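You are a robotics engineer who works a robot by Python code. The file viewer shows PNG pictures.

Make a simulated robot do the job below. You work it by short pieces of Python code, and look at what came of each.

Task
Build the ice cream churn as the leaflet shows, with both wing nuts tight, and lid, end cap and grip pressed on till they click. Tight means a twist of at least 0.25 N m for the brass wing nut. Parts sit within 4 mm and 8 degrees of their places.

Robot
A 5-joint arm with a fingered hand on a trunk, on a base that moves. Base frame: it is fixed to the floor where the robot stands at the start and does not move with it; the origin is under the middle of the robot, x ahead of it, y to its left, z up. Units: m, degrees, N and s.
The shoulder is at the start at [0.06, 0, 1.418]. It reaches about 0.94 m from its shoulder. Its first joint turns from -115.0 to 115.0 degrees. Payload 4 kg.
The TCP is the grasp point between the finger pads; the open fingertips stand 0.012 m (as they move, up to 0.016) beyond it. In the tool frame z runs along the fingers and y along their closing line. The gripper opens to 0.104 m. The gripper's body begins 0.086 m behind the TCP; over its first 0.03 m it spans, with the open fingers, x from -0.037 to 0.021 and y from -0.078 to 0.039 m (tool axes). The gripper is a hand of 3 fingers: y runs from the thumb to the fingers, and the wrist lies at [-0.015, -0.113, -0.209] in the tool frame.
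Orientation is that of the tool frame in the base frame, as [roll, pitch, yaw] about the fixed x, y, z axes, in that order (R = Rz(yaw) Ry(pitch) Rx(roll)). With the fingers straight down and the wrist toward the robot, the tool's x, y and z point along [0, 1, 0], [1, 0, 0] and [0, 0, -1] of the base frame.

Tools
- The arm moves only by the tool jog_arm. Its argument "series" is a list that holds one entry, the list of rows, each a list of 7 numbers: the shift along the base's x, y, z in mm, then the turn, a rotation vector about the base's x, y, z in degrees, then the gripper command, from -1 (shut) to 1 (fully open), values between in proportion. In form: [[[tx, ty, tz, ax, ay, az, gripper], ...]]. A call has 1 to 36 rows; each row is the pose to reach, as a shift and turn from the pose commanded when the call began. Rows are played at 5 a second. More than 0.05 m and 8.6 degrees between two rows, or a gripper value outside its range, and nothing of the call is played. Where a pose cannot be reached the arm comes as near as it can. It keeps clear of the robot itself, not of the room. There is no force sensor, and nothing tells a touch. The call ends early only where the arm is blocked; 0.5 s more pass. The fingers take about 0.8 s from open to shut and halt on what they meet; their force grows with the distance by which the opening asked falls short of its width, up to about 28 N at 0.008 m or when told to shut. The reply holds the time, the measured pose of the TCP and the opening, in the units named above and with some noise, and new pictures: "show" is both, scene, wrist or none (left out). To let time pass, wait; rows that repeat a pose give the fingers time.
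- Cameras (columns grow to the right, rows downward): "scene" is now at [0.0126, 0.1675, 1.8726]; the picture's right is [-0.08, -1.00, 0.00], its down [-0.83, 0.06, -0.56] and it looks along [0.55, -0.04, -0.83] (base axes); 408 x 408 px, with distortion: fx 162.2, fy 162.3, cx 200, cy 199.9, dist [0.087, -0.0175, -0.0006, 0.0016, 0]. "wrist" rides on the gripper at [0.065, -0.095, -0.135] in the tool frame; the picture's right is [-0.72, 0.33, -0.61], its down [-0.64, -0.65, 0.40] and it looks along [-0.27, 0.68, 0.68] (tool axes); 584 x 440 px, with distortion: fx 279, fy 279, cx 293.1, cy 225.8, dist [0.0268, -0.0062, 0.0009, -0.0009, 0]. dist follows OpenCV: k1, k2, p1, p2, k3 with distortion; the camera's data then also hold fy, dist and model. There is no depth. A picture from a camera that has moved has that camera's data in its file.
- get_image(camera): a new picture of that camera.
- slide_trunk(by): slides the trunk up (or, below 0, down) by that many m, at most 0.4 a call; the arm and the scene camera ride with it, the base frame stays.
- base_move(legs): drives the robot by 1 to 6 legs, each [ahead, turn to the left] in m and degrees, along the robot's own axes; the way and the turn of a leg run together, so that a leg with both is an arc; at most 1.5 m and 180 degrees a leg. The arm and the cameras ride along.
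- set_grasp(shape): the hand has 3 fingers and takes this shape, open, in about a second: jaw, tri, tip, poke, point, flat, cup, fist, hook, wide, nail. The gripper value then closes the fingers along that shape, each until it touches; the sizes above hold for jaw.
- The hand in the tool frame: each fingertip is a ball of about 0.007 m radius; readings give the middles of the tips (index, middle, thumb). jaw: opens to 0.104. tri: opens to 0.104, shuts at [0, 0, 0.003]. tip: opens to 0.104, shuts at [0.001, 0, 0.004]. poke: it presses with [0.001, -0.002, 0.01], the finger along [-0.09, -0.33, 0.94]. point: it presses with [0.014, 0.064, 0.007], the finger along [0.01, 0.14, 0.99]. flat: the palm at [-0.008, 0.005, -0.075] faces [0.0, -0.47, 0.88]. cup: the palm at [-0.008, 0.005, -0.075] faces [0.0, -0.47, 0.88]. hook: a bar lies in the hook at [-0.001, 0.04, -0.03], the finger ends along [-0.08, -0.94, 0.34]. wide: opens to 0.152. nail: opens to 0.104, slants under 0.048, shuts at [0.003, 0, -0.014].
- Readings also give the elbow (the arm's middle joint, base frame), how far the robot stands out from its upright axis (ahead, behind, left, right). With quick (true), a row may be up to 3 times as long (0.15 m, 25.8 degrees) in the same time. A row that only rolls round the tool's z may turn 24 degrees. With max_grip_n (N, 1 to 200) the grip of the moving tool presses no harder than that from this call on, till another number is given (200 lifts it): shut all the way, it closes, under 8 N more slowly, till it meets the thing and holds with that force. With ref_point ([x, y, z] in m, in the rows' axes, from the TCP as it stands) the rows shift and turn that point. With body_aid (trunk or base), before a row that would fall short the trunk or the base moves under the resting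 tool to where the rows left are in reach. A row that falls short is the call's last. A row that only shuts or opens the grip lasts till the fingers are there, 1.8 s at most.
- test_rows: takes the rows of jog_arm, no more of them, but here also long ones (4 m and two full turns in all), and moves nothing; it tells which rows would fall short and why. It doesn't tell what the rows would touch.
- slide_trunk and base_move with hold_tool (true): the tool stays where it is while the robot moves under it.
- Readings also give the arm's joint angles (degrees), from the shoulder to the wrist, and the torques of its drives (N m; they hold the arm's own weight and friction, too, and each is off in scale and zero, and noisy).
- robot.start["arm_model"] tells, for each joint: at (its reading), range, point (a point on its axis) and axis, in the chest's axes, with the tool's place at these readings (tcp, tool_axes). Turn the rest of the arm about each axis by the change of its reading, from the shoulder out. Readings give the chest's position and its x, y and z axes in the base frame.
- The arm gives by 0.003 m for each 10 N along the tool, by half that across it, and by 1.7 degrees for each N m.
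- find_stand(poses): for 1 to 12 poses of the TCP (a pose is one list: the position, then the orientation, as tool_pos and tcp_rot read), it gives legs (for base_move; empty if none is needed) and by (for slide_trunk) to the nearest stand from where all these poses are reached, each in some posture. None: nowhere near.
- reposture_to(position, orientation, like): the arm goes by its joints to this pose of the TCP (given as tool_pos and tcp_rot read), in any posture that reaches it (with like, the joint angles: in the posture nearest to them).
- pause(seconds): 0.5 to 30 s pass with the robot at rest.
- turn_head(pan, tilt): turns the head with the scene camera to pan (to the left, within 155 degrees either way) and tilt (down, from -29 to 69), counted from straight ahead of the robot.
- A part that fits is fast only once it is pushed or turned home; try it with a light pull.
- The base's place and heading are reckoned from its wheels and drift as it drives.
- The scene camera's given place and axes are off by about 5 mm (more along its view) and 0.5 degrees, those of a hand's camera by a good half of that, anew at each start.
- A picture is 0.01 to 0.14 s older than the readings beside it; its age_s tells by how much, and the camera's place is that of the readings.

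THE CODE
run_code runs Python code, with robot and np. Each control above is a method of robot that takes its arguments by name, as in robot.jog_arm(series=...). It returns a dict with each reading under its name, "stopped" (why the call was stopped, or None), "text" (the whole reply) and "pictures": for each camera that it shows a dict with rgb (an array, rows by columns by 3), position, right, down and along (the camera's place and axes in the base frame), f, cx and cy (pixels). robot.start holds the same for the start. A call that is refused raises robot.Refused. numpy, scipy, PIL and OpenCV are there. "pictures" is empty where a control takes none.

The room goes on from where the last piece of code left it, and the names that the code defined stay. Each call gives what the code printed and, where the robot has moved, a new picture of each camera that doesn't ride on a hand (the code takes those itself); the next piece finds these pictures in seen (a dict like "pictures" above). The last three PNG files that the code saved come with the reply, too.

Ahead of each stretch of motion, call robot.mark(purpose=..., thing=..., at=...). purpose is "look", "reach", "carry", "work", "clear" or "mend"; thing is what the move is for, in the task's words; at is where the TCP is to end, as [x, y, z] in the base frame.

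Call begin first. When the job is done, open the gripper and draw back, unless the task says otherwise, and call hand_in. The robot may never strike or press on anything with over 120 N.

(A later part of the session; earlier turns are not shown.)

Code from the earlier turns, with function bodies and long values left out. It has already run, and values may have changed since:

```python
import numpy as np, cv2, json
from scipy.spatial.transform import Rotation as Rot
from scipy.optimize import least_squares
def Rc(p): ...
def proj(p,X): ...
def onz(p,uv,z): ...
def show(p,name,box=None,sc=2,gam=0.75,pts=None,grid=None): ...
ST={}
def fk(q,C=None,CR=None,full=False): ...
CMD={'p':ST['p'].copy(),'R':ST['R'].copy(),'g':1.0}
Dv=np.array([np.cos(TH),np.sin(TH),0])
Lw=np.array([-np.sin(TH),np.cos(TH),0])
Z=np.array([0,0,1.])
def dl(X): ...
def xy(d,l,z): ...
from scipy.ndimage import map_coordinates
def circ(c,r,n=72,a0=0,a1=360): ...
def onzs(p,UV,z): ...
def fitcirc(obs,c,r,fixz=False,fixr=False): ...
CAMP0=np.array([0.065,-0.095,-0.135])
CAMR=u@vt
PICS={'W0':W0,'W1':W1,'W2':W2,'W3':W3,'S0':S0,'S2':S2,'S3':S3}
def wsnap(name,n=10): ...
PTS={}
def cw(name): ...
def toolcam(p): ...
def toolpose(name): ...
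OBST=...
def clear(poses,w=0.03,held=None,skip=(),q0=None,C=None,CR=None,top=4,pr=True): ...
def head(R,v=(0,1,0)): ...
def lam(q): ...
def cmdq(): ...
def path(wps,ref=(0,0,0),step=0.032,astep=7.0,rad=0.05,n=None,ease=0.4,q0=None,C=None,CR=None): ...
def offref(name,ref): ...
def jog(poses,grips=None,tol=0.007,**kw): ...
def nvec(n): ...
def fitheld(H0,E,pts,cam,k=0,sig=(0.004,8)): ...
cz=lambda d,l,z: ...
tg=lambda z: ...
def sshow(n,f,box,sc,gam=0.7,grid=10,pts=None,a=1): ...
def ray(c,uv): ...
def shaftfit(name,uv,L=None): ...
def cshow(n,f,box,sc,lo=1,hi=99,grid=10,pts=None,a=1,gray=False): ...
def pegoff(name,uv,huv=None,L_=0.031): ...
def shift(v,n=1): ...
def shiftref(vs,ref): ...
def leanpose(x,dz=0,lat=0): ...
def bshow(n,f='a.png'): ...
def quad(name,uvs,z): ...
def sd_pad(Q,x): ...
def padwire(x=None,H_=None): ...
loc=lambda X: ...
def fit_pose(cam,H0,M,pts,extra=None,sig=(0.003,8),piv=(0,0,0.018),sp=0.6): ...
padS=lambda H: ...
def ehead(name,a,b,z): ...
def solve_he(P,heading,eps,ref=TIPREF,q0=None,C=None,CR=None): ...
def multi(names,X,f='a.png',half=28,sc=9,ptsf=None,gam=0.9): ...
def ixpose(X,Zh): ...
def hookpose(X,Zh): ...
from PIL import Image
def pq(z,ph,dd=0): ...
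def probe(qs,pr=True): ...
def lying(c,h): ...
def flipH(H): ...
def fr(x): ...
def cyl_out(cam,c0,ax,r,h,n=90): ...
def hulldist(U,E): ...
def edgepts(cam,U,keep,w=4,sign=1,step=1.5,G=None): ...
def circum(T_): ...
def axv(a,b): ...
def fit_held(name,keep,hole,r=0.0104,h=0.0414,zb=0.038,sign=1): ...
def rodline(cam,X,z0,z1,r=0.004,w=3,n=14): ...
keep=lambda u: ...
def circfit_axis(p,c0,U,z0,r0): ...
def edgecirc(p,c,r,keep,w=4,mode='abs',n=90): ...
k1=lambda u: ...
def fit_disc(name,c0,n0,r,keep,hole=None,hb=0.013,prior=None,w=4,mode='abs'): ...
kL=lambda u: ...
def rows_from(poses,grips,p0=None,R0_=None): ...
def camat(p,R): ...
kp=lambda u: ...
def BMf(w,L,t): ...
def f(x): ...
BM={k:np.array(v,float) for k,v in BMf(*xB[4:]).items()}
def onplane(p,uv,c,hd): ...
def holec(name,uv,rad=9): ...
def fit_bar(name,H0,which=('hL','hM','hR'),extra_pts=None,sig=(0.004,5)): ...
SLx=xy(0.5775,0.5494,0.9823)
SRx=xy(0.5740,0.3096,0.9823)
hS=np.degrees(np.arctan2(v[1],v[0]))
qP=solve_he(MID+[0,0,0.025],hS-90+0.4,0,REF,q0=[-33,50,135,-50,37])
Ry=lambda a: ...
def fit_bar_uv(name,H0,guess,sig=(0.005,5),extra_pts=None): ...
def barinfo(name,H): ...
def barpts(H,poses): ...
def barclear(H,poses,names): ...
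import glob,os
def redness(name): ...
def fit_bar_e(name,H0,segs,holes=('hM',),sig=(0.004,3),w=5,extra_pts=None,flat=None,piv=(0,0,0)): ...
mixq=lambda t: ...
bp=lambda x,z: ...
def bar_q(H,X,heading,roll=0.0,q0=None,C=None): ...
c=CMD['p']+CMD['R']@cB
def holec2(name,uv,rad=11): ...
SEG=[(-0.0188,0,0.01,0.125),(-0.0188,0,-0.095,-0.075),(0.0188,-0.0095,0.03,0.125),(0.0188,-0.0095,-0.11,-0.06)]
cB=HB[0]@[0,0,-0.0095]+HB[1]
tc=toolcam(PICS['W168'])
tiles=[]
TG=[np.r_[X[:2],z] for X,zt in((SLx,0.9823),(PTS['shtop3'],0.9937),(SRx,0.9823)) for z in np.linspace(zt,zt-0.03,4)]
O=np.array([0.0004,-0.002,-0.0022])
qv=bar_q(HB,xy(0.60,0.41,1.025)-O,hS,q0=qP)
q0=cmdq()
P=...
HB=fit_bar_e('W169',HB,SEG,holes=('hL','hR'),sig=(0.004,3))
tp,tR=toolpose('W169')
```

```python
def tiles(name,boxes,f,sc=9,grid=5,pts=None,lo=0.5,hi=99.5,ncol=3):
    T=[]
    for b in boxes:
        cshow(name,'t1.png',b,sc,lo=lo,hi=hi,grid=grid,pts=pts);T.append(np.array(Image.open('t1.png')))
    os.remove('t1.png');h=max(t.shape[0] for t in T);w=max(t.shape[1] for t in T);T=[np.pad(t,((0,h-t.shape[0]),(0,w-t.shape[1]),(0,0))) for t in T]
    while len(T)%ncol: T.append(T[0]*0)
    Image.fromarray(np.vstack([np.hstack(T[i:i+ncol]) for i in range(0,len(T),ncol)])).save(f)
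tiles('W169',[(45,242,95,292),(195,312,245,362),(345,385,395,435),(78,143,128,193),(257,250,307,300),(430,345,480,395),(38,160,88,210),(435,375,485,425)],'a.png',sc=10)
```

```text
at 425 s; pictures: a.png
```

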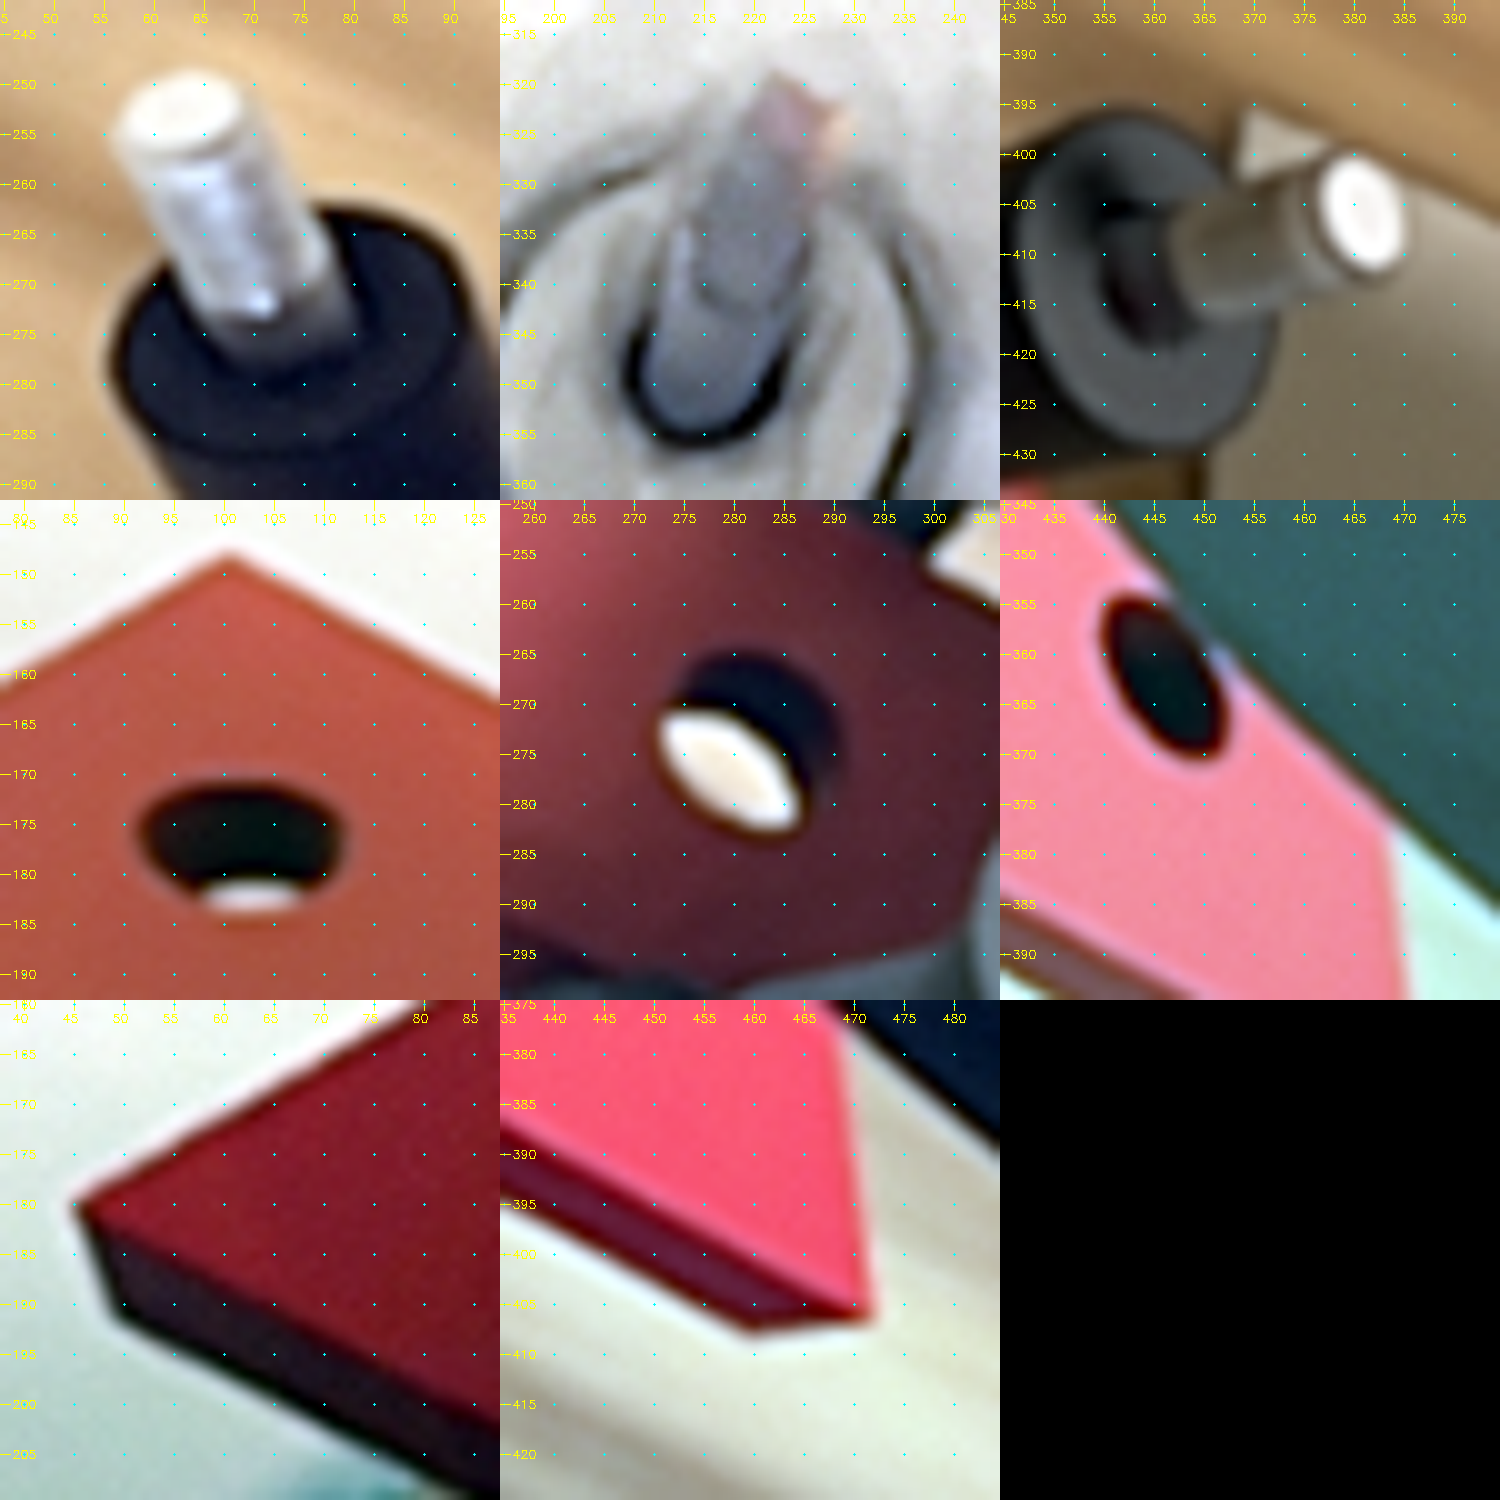

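```python
tc=toolcam(PICS['W169'])
UB=dict(hL=(101.8,177.1),hM=(281.6,273.6),hR=(446.0,362.6),fL=(100.5,147.6),nL=(45,180.3),nLb=(49,191.7),nR=(472,406.8),nRb=(460,408.4))
HB=fit_pose(tc,HB,BM,UB,piv=(0,0,0),sig=(0.005,6),sp=0.4);barinfo('W169',HB);print('tilt,roll',np.degrees(np.arcsin((tR@HB[0])[2,:2])))
print({k:(proj(tc,HB[0]@BM[k]+HB[1])-UB[k]).round(1).tolist() for k in UB})
p=cw('W169')
for dz in(0,0.001,0.002):
    A=onz(p,(63.0,252.7),0.9823+dz);B=onz(p,(380.7,405.9),0.9823+dz);Sx=onz(p,(224.3,324),0.9937+dz);print(dz,dl(A).round(4),dl(B).round(4),'dist',np.linalg.norm(A-B).round(4),'mid',dl((A+B)/2).round(4),'shaft',dl(Sx).round(4),'boss',dl(onz(p,(215.5,347.5),0.942+dz)).round(4),np.degrees(np.arctan2((A-B)@Lw,(A-B)@Dv)))
print(dl(p['position']))
```

```text
fit [ 0.2 -0.1  0.7] [-3.8 -0.4 -0.9] sd [0.2 0.1 0.2] [0.5 0.1 0.2] rms 0.66
tips in bar frame [[-0.2, -23.7, -8.9], [-0.5, 23.1, -8.7]] phi_rel 17.5 yaw -0.14
[[0.6041, 0.5316, 1.044], [0.6019, 0.412, 1.0355], [0.5996, 0.2923, 1.027]] heading 88.93
tilt,roll [ 4.0474 -0.4617]
{'hL': [0.2, -0.1], 'hM': [0.3, -0.5], 'hR': [0.0, -0.3], 'fL': [0.1, 0.2], 'nL': [-0.4, -0.2], 'nLb': [0.1, 0.4], 'nR': [0.3, 0.2], 'nRb': [-0.6, 0.3]}
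0 [0.5791 0.5504 0.9823] [0.5743 0.3099 0.9823] dist 0.2405 mid [0.5767 0.4302 0.9823] shaft [0.5754 0.4311 0.9937] boss [0.5762 0.4312 0.942 ] 88.8650069813937
0.001 [0.5787 0.5498 0.9833] [0.5739 0.3105 0.9833] dist 0.2393 mid [0.5763 0.4301 0.9833] shaft [0.575  0.4311 0.9947] boss [0.5759 0.4311 0.943 ] 88.86500698139372
0.002 [0.5783 0.5491 0.9843] [0.5736 0.3111 0.9843] dist 0.2381 mid [0.5759 0.4301 0.9843] shaft [0.5747 0.431  0.9957] boss [0.5756 0.4311 0.944 ] 88.86500698139372
[0.503  0.4227 1.1802]
at 425 s; pictures: none, as the robot has not moved
```

```python
CH=dict(L=xy(0.579,0.5501,0.9827),R=xy(0.5741,0.3102,0.9827),S=xy(0.5752,0.4311,0.994),B=xy(0.5761,0.4312,0.9424))
cB=HB[0]@[0,0,-0.0095]+HB[1];O=offref('W169',cB);tp,tR=toolpose('W169');dh=head(tR@HB[0],(1,0,0))-head(CMD['R']@HB[0],(1,0,0));print(O,dh)
Xh=xy(0.5759,0.4305,1.005)
qh=bar_q(HB,Xh-O,88.95-dh,q0=cmdq());print(qh,bar_q.tilt)
P=path([(Xh-O+[0,0,0.012],lam(qh),qh[4]),(Xh-O,lam(qh),qh[4])],ref=cB,n=6,rad=0.012,ease=0.8);barclear(HB,P,['studR','studL','shaft'])
jog(P,-1.0);print(ST['fingertips'])
W=wsnap('W170',12)
show(PICS['W170'],'w.png',sc=2,gam=0.7,pts=np.vstack([proj(toolcam(PICS['W170']),np.array(list(BM.values()))@HB[0].T+HB[1]),proj(cw('W170'),np.array(list(CH.values())))]))
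```

```text
[ 0.0023 -0.0002 -0.0008] -0.18747116035720524
[-29.4605  57.8997 142.3156 -64.5155  38.0182] 7.975648050059377
{'studR': (6, 5), 'studL': (40, 5), 'shaft': (13, 5)}
t 426.6 dl [0.5747 0.4262 1.0072] err [-0.7 -1.8 -2.4] [-0.1  0.3 -0.4] w 0.0323 q [-29.1  57.9 142.2 -64.1  38. ] tq [  0.83 -13.84   0.41  -0.96  -0.04] zc 1.388
[[0.0, 0.0216, 0.0039], [-0.0089, -0.0025, -0.0596], [0.0009, -0.0255, 0.0035]]
W170 vs cmd: read [-0.7 -1.8 -2.4] [-0.1   0.26 -0.35] cam [ 0.9 -1.9 -1.6] [-0.11  0.16 -0.35] fk [ 0.5 -2.2 -1. ] [-0.09  0.29 -0.35]
at 427 s; pictures: scene, w.png
```

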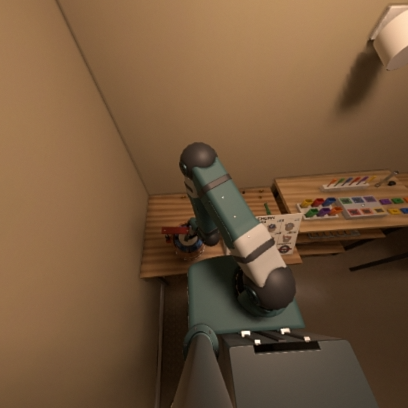

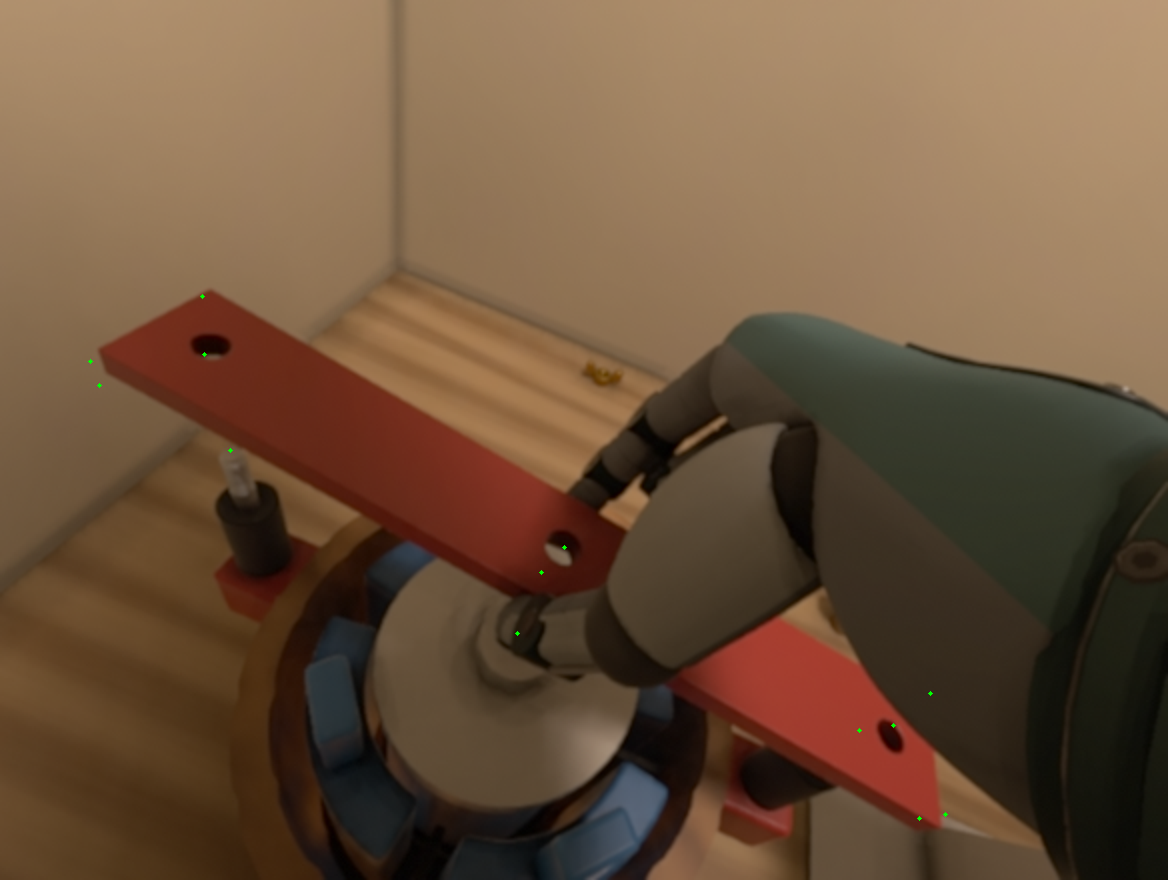

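```python
tiles('W170',[(95,213,145,263),(232,300,282,350),(357,365,417,425),(80,138,130,188),(257,250,307,300),(425,345,475,395),(40,158,90,208),(435,380,485,430)],'a.png',sc=9)
print([holec2('W170',u) for u in((105,173),(281.5,274),(445,368))])
```

```text
[(array([105.0218, 172.6919]), (11.7, 19.9)), (array([281.0214, 273.6117]), (16.5, 18.7)), (array([444.8077, 367.5149]), (9.9, 18.4))]
at 427 s; pictures: a.png
```

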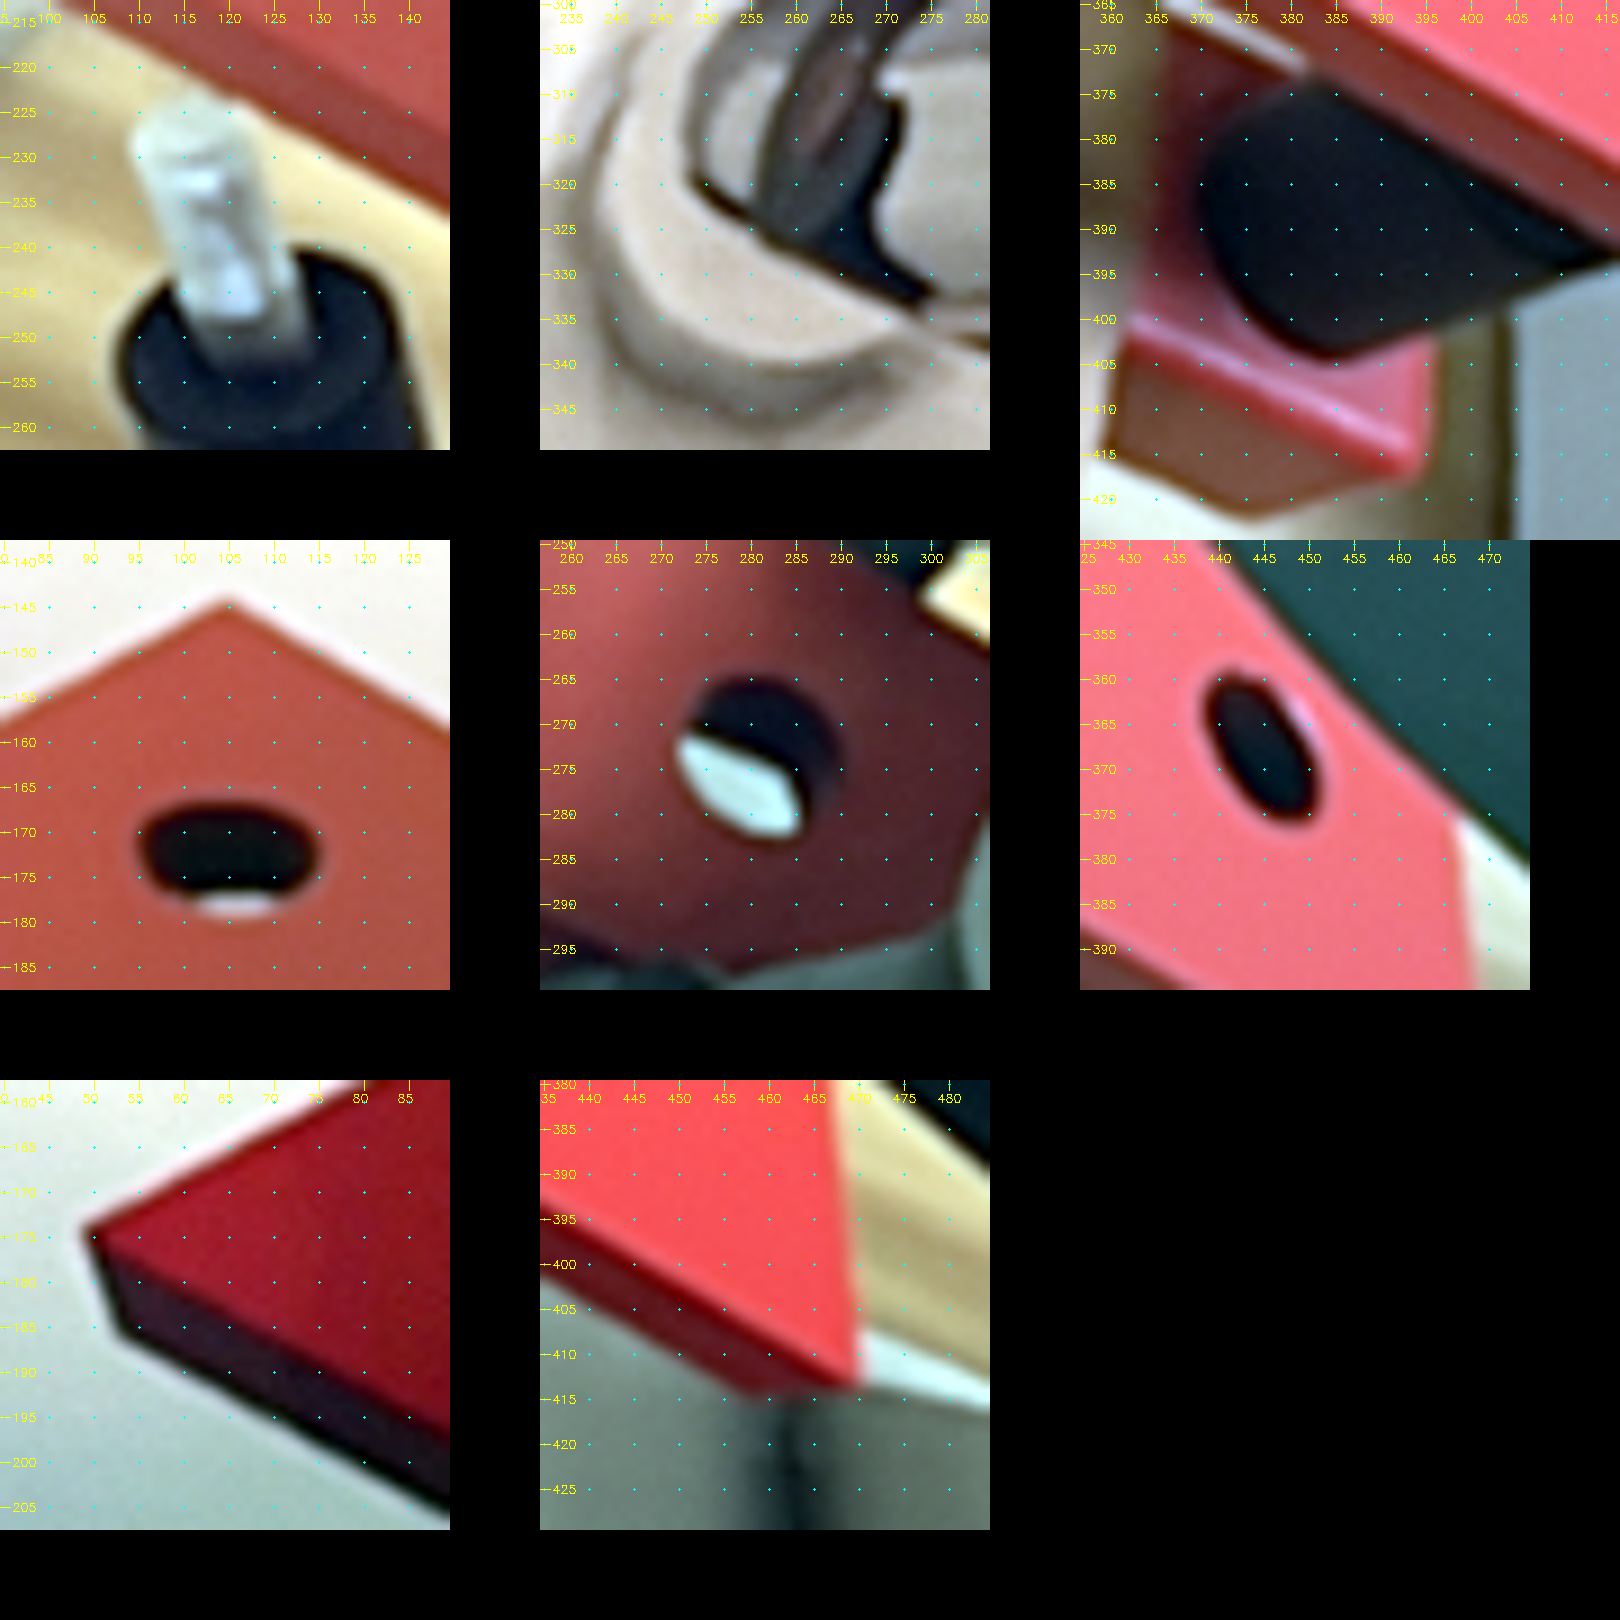

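```python
def circ_edges(cam,name,c,r,keep=None,w=3,n=90,sign=0,chan=None):
    im=PICS[name]['rgb'].astype(float);G=np.log(im.mean(2)+5) if chan is None else chan(im);X=circ(c,r,n);U=proj(cam,X);U2=proj(cam,circ(c,r*1.02,n));E=[]
    T=np.roll(U,-1,0)-np.roll(U,1,0)
    for i in range(n):
        if keep is not None and not keep(U[i],i*360/n): continue
        if not(5<U[i,0]<578 and 5<U[i,1]<434): continue
        t=T[i]/np.linalg.norm(T[i]);nn=np.array([-t[1],t[0]]);nn*=np.sign(nn@(U2[i]-U[i]));s=np.arange(-w,w,0.1)
        pr=sum(map_coordinates(G,((U[i]+k*t)[::-1,None]+nn[::-1,None]*s),order=3,mode='nearest',prefilter=False) for k in(-0.7,0,0.7));g=np.gradient(pr);g=np.abs(g) if sign==0 else sign*g;j=np.argmax(g)
        if 1<j<len(s)-2: E.append(U[i]+nn*s[j])
    return np.array(E)
def shifted(cam,x):
    d=dict(cam);R=Rot.from_rotvec(np.radians(x[3:6])).as_matrix() if len(x)>3 else np.eye(3)
    d.update(position=cam['position']+x[:3],right=R@cam['right'],down=R@cam['down'],along=R@cam['along']);return d
p9=cw('W169');p0=cw('W170')
El=circ_edges(p9,'W169',np.r_[CH['B'][:2],0.932],0.061,keep=lambda u,a:u[1]<330 and u[0]<235 or u[0]<160 or (u[0]>262 and u[1]>350),w=5,sign=-1)
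cl,rl,e=fitcirc([(p9,El)],np.r_[CH['B'][:2],0.932],0.06,fixz=True);print(dl(cl),rl,e)
show(PICS['W169'],'a.png',(100,270,320,440),sc=5,gam=0.7,pts=np.vstack([El,proj(p9,circ(cl,rl,36))]))
show(PICS['W170'],'b.png',(150,260,370,430),sc=5,gam=0.7,pts=proj(p0,circ(cl,rl,36)))
```

```text
[0.5758 0.431  0.932 ] 0.062190218100263504 1.8930617544806791
at 427 s; pictures: a.png, b.png
```

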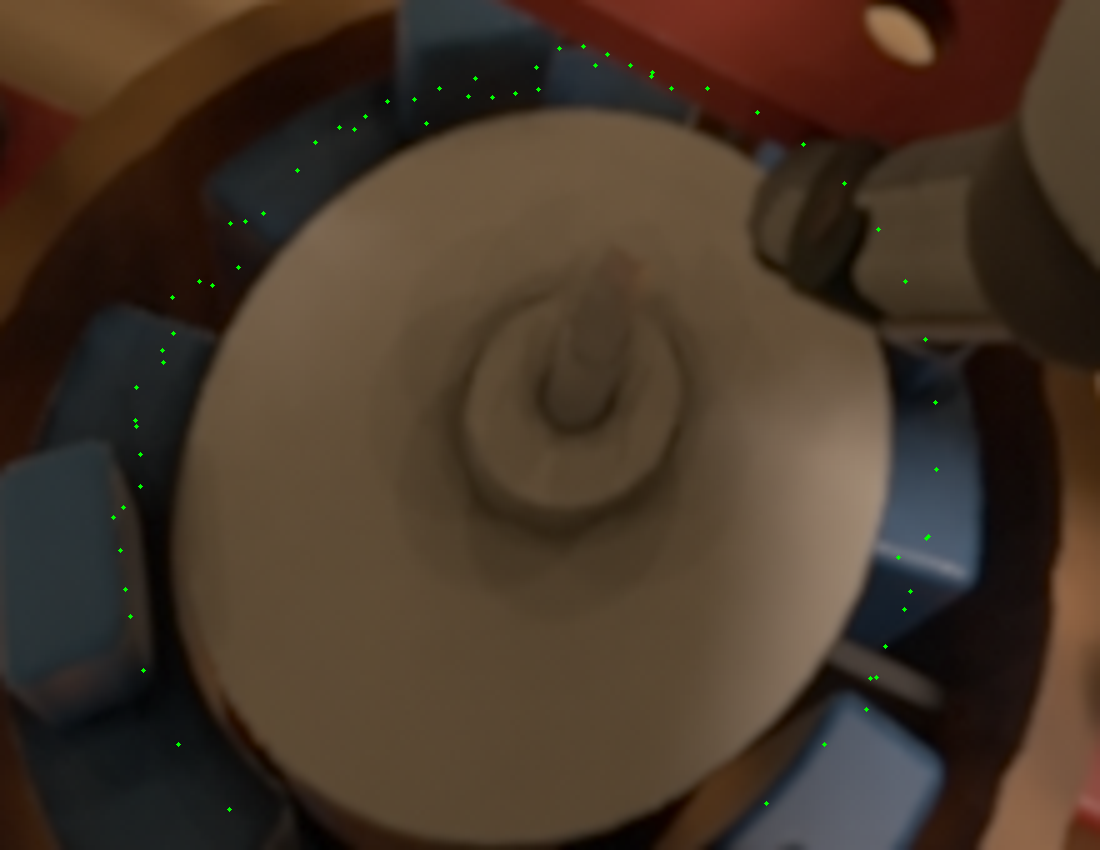

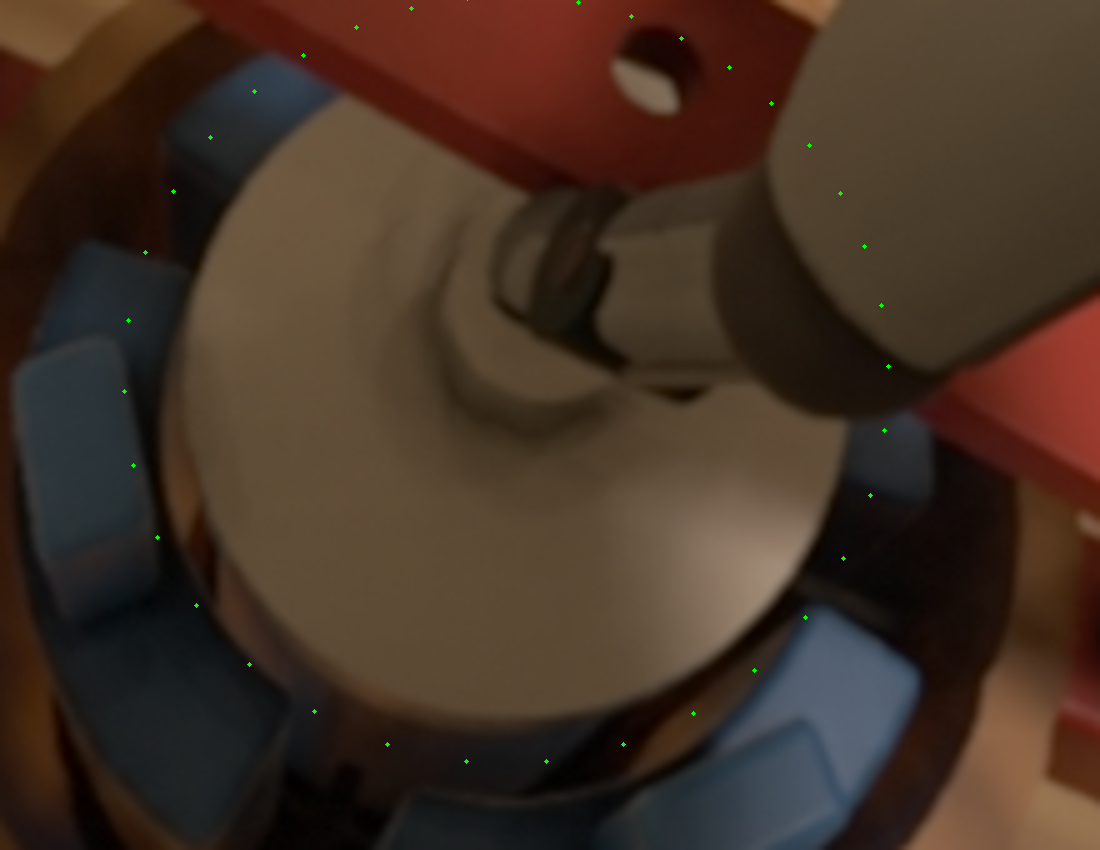

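```python
def fit_ring(cam,name,c,r,keep,w=3,sign=0,it=2):
    for i in range(it):
        E=circ_edges(cam,name,c,r,keep,w=w if i==0 else 2,sign=sign);c,r,e=fitcirc([(cam,E)],c,r,fixz=True)
    print(dl(c).round(4),round(r,4),round(e,2),len(E));return c,r,E
RINGS={}
RINGS['lid']=fit_ring(p9,'W169',np.r_[CH['B'][:2],0.932],0.0548,lambda u,a:(u[1]<370 and u[0]<245) or (u[0]>225 and u[1]>342),w=4,sign=-1)
RINGS['boss']=fit_ring(p9,'W169',CH['B'],0.0158,lambda u,a:u[1]>335,w=2.5,sign=-1)
RINGS['spL']=fit_ring(p9,'W169',np.r_[CH['L'][:2],0.953],0.0108,lambda u,a:(u[0]<62 and u[1]<280) or (u[0]>79 and u[1]<272),w=3,sign=1)
RINGS['spRb']=fit_ring(p9,'W169',np.r_[CH['R'][:2],0.918],0.0108,lambda u,a:u[0]<336,w=4,sign=1)
show(PICS['W169'],'a.png',(40,240,400,440),sc=4,gam=0.7,pts=np.vstack([v[2] for v in RINGS.values()]))
KP=dict(lid=lambda u,a:(u[1]<330 and u[0]<212) or (u[0]>262 and u[1]>350),boss=lambda u,a:u[1]>322 and u[0]<268,spL=lambda u,a:(u[0]<112 and u[1]<255) or (u[0]>130 and u[1]<248),spRb=lambda u,a:u[0]<386 and u[1]>385)
SG=dict(lid=-1,boss=-1,spL=1,spRb=1)
def register(name,KP,pts,x0=None):
    cam=cw(name);x=np.zeros(6) if x0 is None else x0
    for it in range(3):
        c_=shifted(cam,x);E={k:circ_edges(c_,name,RINGS[k][0],RINGS[k][1],KP[k],w=3.5 if it==0 else 2,sign=SG[k]) for k in KP}
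        def f(x):
            c_=shifted(cam,x);o=[x[:3]/0.002,x[3:]/0.1]
            for k in E: 
                if len(E[k]): cc,rr=RINGS[k][:2];o.append((np.linalg.norm(onzs(c_,E[k],cc[2])[:,:2]-cc[:2],axis=1)-rr)/np.linalg.norm(cc-c_['position'])*c_['f']/0.7)
            for X,u in pts: o.append((proj(c_,X)-u)/0.3)
            return np.concatenate(o)
        s=least_squares(f,x,x_scale=[1e-3]*3+[0.1]*3,loss='soft_l1');x=s.x
    print('reg',(dl(x[:3])-dl(np.zeros(3))).round(4),x[3:].round(2),'med',np.median(abs(s.fun)).round(2),s.fun[-2:].round(1));register.E=np.vstack([e for e in E.values() if len(e)]);return shifted(cam,x)
def holes_vs_pins(c_,H):
    Rr=Rc(c_)@CAMR.T;tp=c_['position']-Rr@CAMP0;Rw=Rr@H[0];t=Rr@H[1]+tp
    for k,pn in(('hL','L'),('hM','S'),('hR','R')):
        X=Rw@(BM[k]+[0,0,-0.0095])+t;print(k,'underside - pin top (mm)',((dl(X)-dl(CH[pn]))*1e3).round(1))
    print('heading',head(Rw,(1,0,0)).round(2),'tilt,roll',np.degrees(np.arcsin(Rw[2,:2])).round(1));return Rw,t
c0=register('W170',KP,[(CH['L'],(115.7,226.7))])
tc=toolcam(PICS['W170'])
UB=dict(hL=(105.0,172.8),hM=(281.1,273.7),hR=(444.8,367.5),fL=(104.8,143.8),nL=(48.3,174.3),nLb=(52.5,186),nR=(470.3,413.8),nRb=(458,415))
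HB=fit_pose(tc,HB,BM,UB,piv=(0,0,0),sig=(0.005,6),sp=0.4);barinfo('W170',HB)
Rw,tw=holes_vs_pins(c0,HB)
show(PICS['W170'],'b.png',(80,200,440,420),sc=4,gam=0.7,pts=register.E)
```

```text
[0.5746 0.4311 0.932 ] 0.0545 0.17 54
[0.575  0.4312 0.9424] 0.016 0.13 65
[0.579  0.5502 0.953 ] 0.0105 0.05 34
[0.5726 0.3136 0.918 ] 0.0102 0.16 41
reg [ 0.0012  0.0018 -0.0001] [-0.06 -0.04  0.12] med 0.32 [ 0.5 -0.1]
fit [ 0.4 -0.3 -0.1] [-0.3  0.5  1.5] sd [0.2 0.1 0.2] [0.5 0.1 0.2] rms 0.55
tips in bar frame [[-0.2, -23.3, -9.1], [-0.5, 23.8, -9.0]] phi_rel 17.0 yaw 1.35
[[0.5804, 0.5461, 1.0312], [0.5747, 0.4275, 1.0138], [0.5691, 0.3089, 0.9964]] heading 87.27
hL underside - pin top (mm) [ 0.7 -3.5 40.9]
hM underside - pin top (mm) [-2.1 -3.2 12.8]
hR underside - pin top (mm) [-7.6 -0.9  7.3]
heading 86.82 tilt,roll [8.1 0.4]
at 427 s; pictures: a.png, b.png
```

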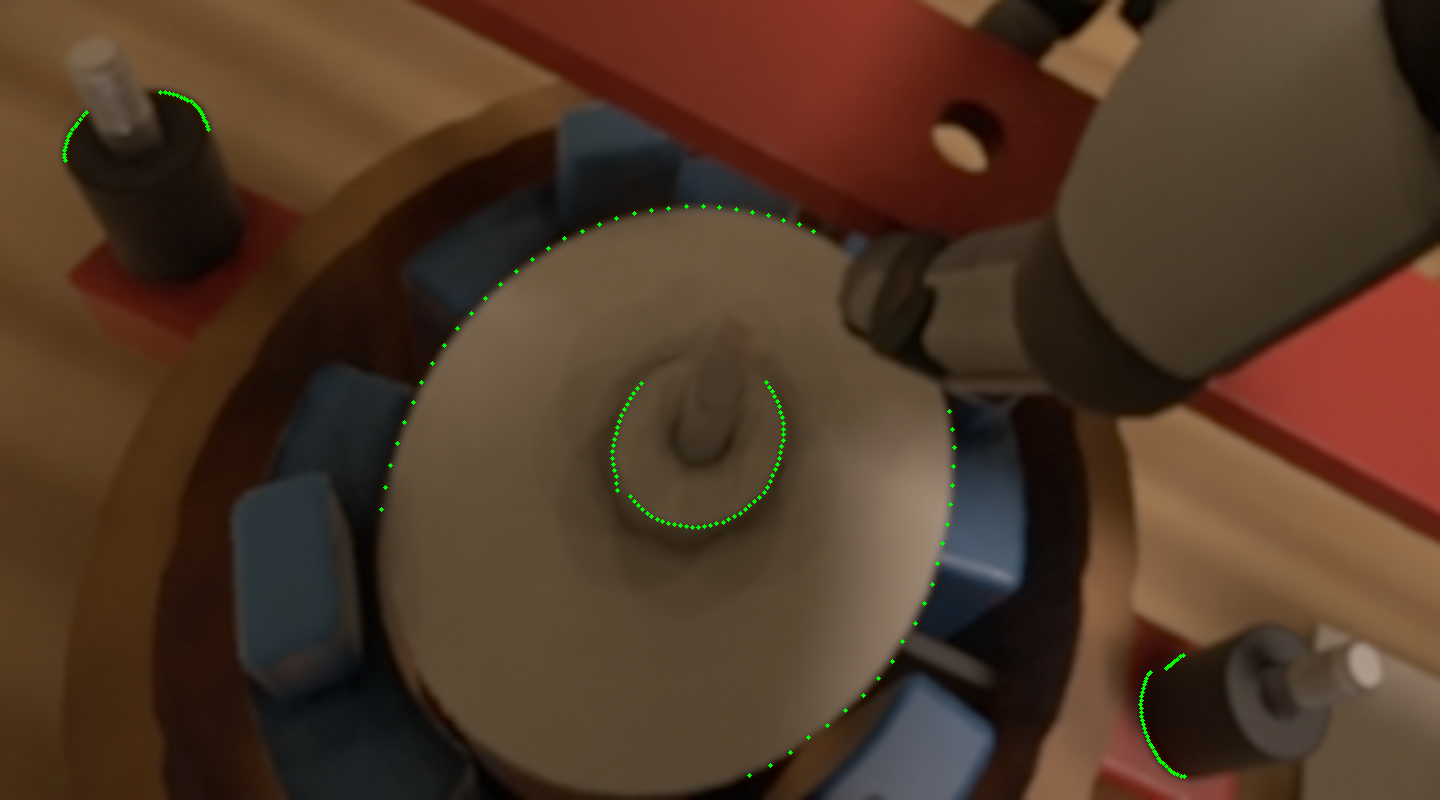

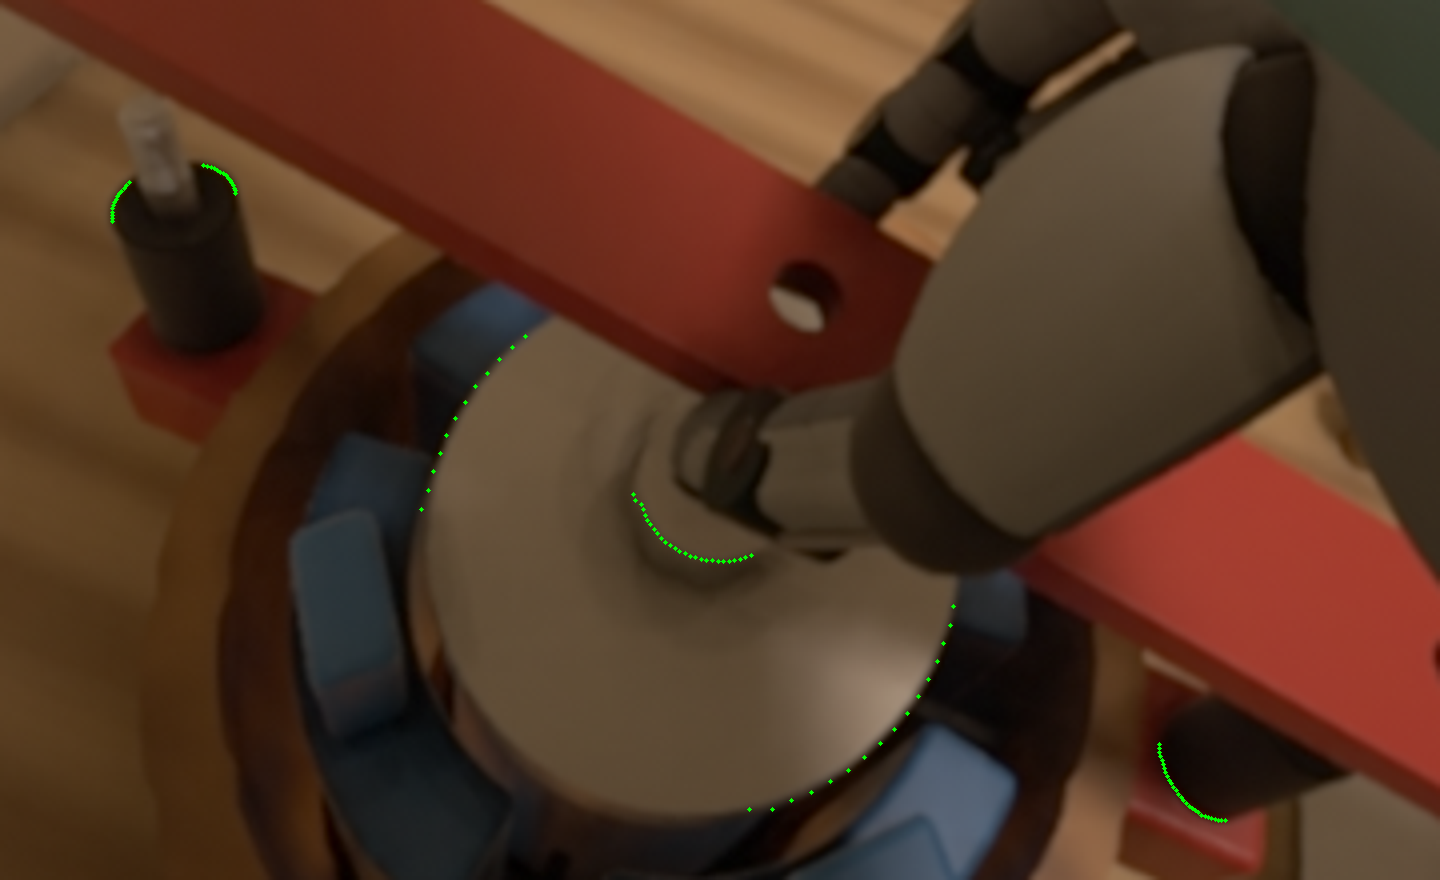

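```python
def toolof(c_,name):
    tc=toolcam(PICS[name]);Rr=Rc(c_)@Rc(tc).T;return c_['position']-Rr@tc['position'],Rr
def holes_vs_pins(c_,H,name):
    tp,Rr=toolof(c_,name);Rw=Rr@H[0];t=Rr@H[1]+tp
    for k,pn in(('hL','L'),('hM','S'),('hR','R')):
        X=Rw@(BM[k]+[0,0,-0.0095])+t;print(k,'underside - pin top (mm)',((dl(X)-dl(CH[pn]))*1e3).round(1))
    print('heading',head(Rw,(1,0,0)).round(2),'tilt,roll',np.degrees(np.arcsin(Rw[2,:2])).round(1));return Rw,t
print(toolof(p0,'W170')[0]-toolpose('W170')[0])
Rw,tw=holes_vs_pins(c0,HB,'W170')
for n in ['W164','W165','W166','W167','W168','W169','W170']: print(n,(PICS[n]['tips'][[0,2]]*1e3).round(1).tolist())
```

```text
[0. 0. 0.]
hL underside - pin top (mm) [ 2.4 -0.7 39. ]
hM underside - pin top (mm) [ 0.8 -0.3 10.4]
hR underside - pin top (mm) [-3.4  2.   4.4]
heading 87.39 tilt,roll [8.3 0.4]
W164 [[0.1, 21.1, 4.0], [-0.1, -27.2, 2.8]]
W165 [[-0.5, 21.8, 3.6], [1.1, -25.9, 3.0]]
W166 [[-0.7, 29.7, 4.4], [0.5, -32.4, 3.2]]
W167 [[-0.4, 22.4, 4.4], [0.0, -24.4, 3.2]]
W168 [[0.8, 22.7, 3.7], [0.0, -24.4, 3.2]]
W169 [[0.2, 22.4, 3.9], [0.0, -24.4, 3.2]]
W170 [[0.0, 21.6, 3.9], [0.9, -25.5, 3.5]]
at 427 s; pictures: none, as the robot has not moved
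```

```python
def bar_step(H,dX,dh,n=2,droll=0.0):
    ref=H[0]@[0,0,-0.0095]+H[1];c=CMD['p']+CMD['R']@ref;Ro=CMD['R']@H[0];h0=head(Ro,(1,0,0));r0=np.degrees(Ro[2,1]);q=cmdq();P=[]
    for t in np.linspace(0,1,n+1)[1:]:
        s=min(1,t*1.6);q=bar_q(H,c+(dX[0]*Dv+dX[1]*Lw)*s+Z*dX[2]*t,h0+dh*s,r0+droll*s,q0=q);P.append(fk(q))
    return P
def bar_auto(name,H):
    tc=toolcam(PICS[name]);pts={k:holec2(name,proj(tc,H[0]@BM[k]+H[1]))[0] for k in('hL','hM','hR')}
    return pts
jog(bar_step(HB,(-0.0002,-0.0004,-0.004),1.55,3),-1.0);print(ST['fingertips'])
W=wsnap('W171',12)
tiles('W171',[(95,213,145,263),(80,138,130,188),(257,250,307,300),(425,345,475,395),(40,158,90,208),(435,380,485,430)],'a.png',sc=9)
print(bar_auto('W171',HB))
```

```text
t 427.6 dl [0.5762 0.4278 1.004 ] err [ 1.4 -0.4 -1.6] [-0.  -0.1 -0.2] w 0.0324 q [-29.2  58.2 141.5 -63.3  35.8] tq [  0.3  -13.48   0.23  -0.91   0.01] zc 1.388
[[0.0, 0.0216, 0.0039], [-0.0089, -0.0025, -0.0596], [0.0009, -0.0255, 0.0035]]
W171 vs cmd: read [ 1.4 -0.4 -1.6] [-0.04 -0.09 -0.23] cam [ 3.  -1.4 -1.2] [-0.22 -0.28 -0.09] fk [ 1.6 -1.8 -1.1] [-0.08 -0.15 -0.21]
{'hL': array([104.7138, 174.546 ]), 'hM': array([281.0641, 273.5106]), 'hR': array([446.3721, 366.3533])}
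at 428 s; pictures: scene, a.png
```

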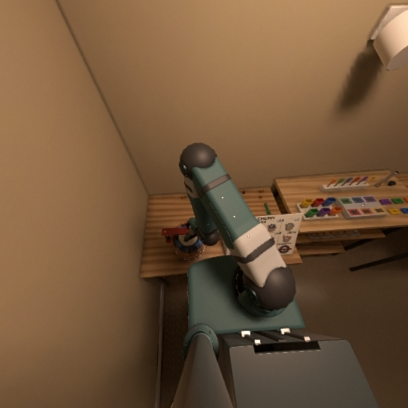

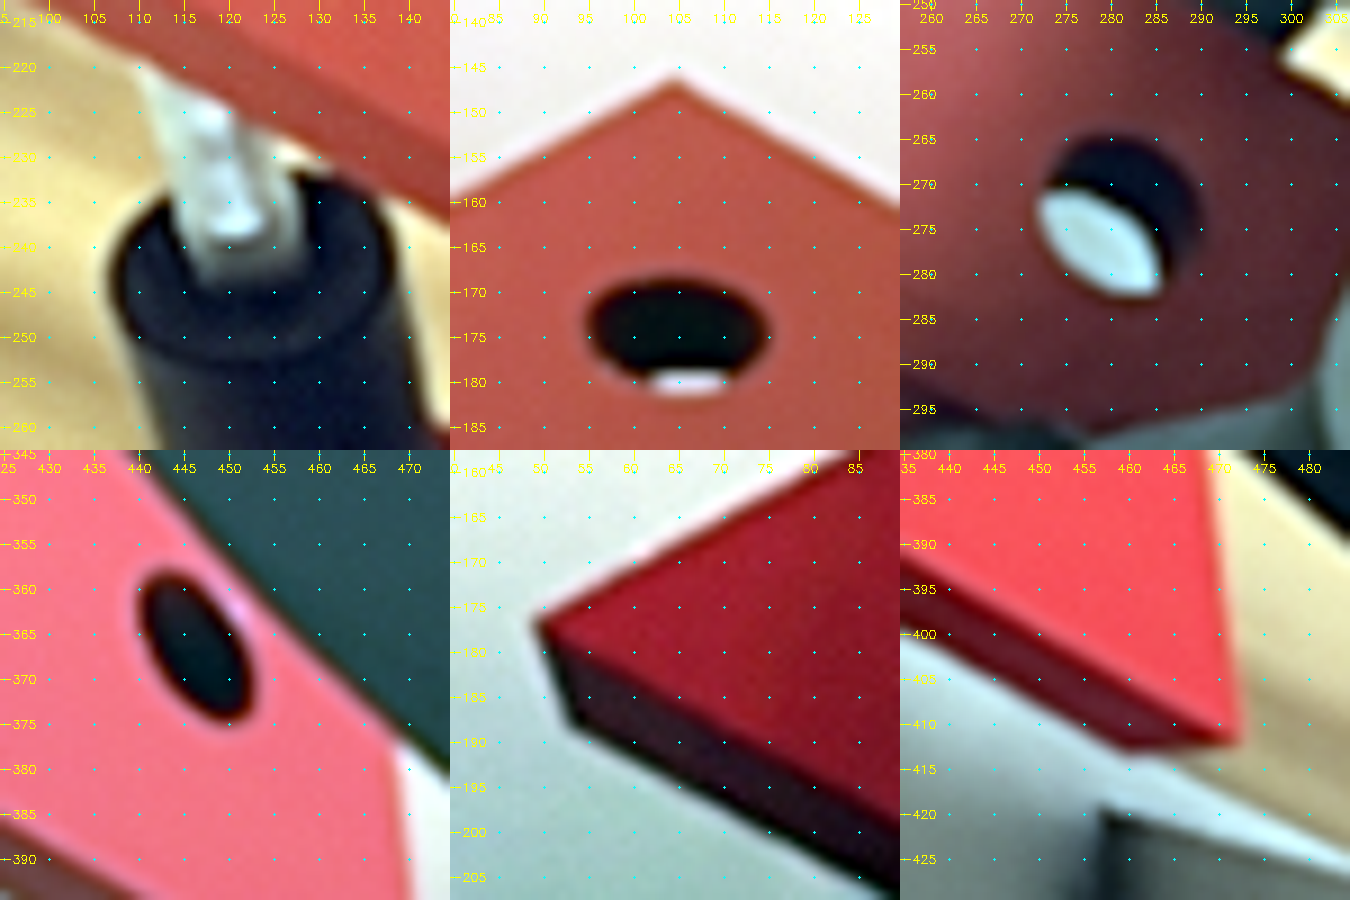

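```python
def bar_check(name,H,corners,KP,x0=None,pts=(),drop=()):
    UB=bar_auto(name,H);UB.update(corners)
    for k in drop: UB.pop(k)
    H=fit_pose(toolcam(PICS[name]),H,BM,UB,piv=(0,0,0),sig=(0.005,6),sp=0.4);barinfo(name,H)
    c_=register(name,KP,list(pts),x0);holes_vs_pins(c_,H,name);return H,c_
KP=dict(lid=lambda u,a:(u[1]<330 and u[0]<208) or (u[0]>262 and u[1]>350),boss=lambda u,a:u[1]>322 and u[0]<266,spL=lambda u,a:(u[0]<112 and u[1]<246) or (u[0]>134 and 233<u[1]<240),spRb=lambda u,a:u[0]<386 and u[1]>382)
HB,c1=bar_check('W171',HB,dict(fL=(104.5,145.7),nL=(48.5,176.7),nLb=(52.5,188.3),nR=(472.7,412.5),nRb=(460,413.5)),KP)
show(PICS['W171'],'b.png',(80,200,440,420),sc=4,gam=0.7,pts=register.E)
```

```text
fit [ 0.   0.1 -0.1] [-0.  -0.6 -0.2] sd [0.2 0.1 0.2] [0.5 0.1 0.2] rms 0.56
tips in bar frame [[-0.2, -23.2, -9.2], [-0.4, 24.0, -9.0]] phi_rel 17.6 yaw 1.13
[[0.5779, 0.5478, 1.0229], [0.5765, 0.4284, 1.0102], [0.5752, 0.3091, 0.9976]] heading 89.34
reg [-0.0001  0.0013 -0.0006] [-0.05 -0.04  0.11] med 0.31 [-1.2 -0.8]
hL underside - pin top (mm) [-1.3  0.  30.1]
hM underside - pin top (mm) [ 1.4 -0.3  6.3]
hR underside - pin top (mm) [1.4 1.3 5. ]
heading 89.45 tilt,roll [ 6.  -0.1]
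at 428 s; pictures: b.png
```

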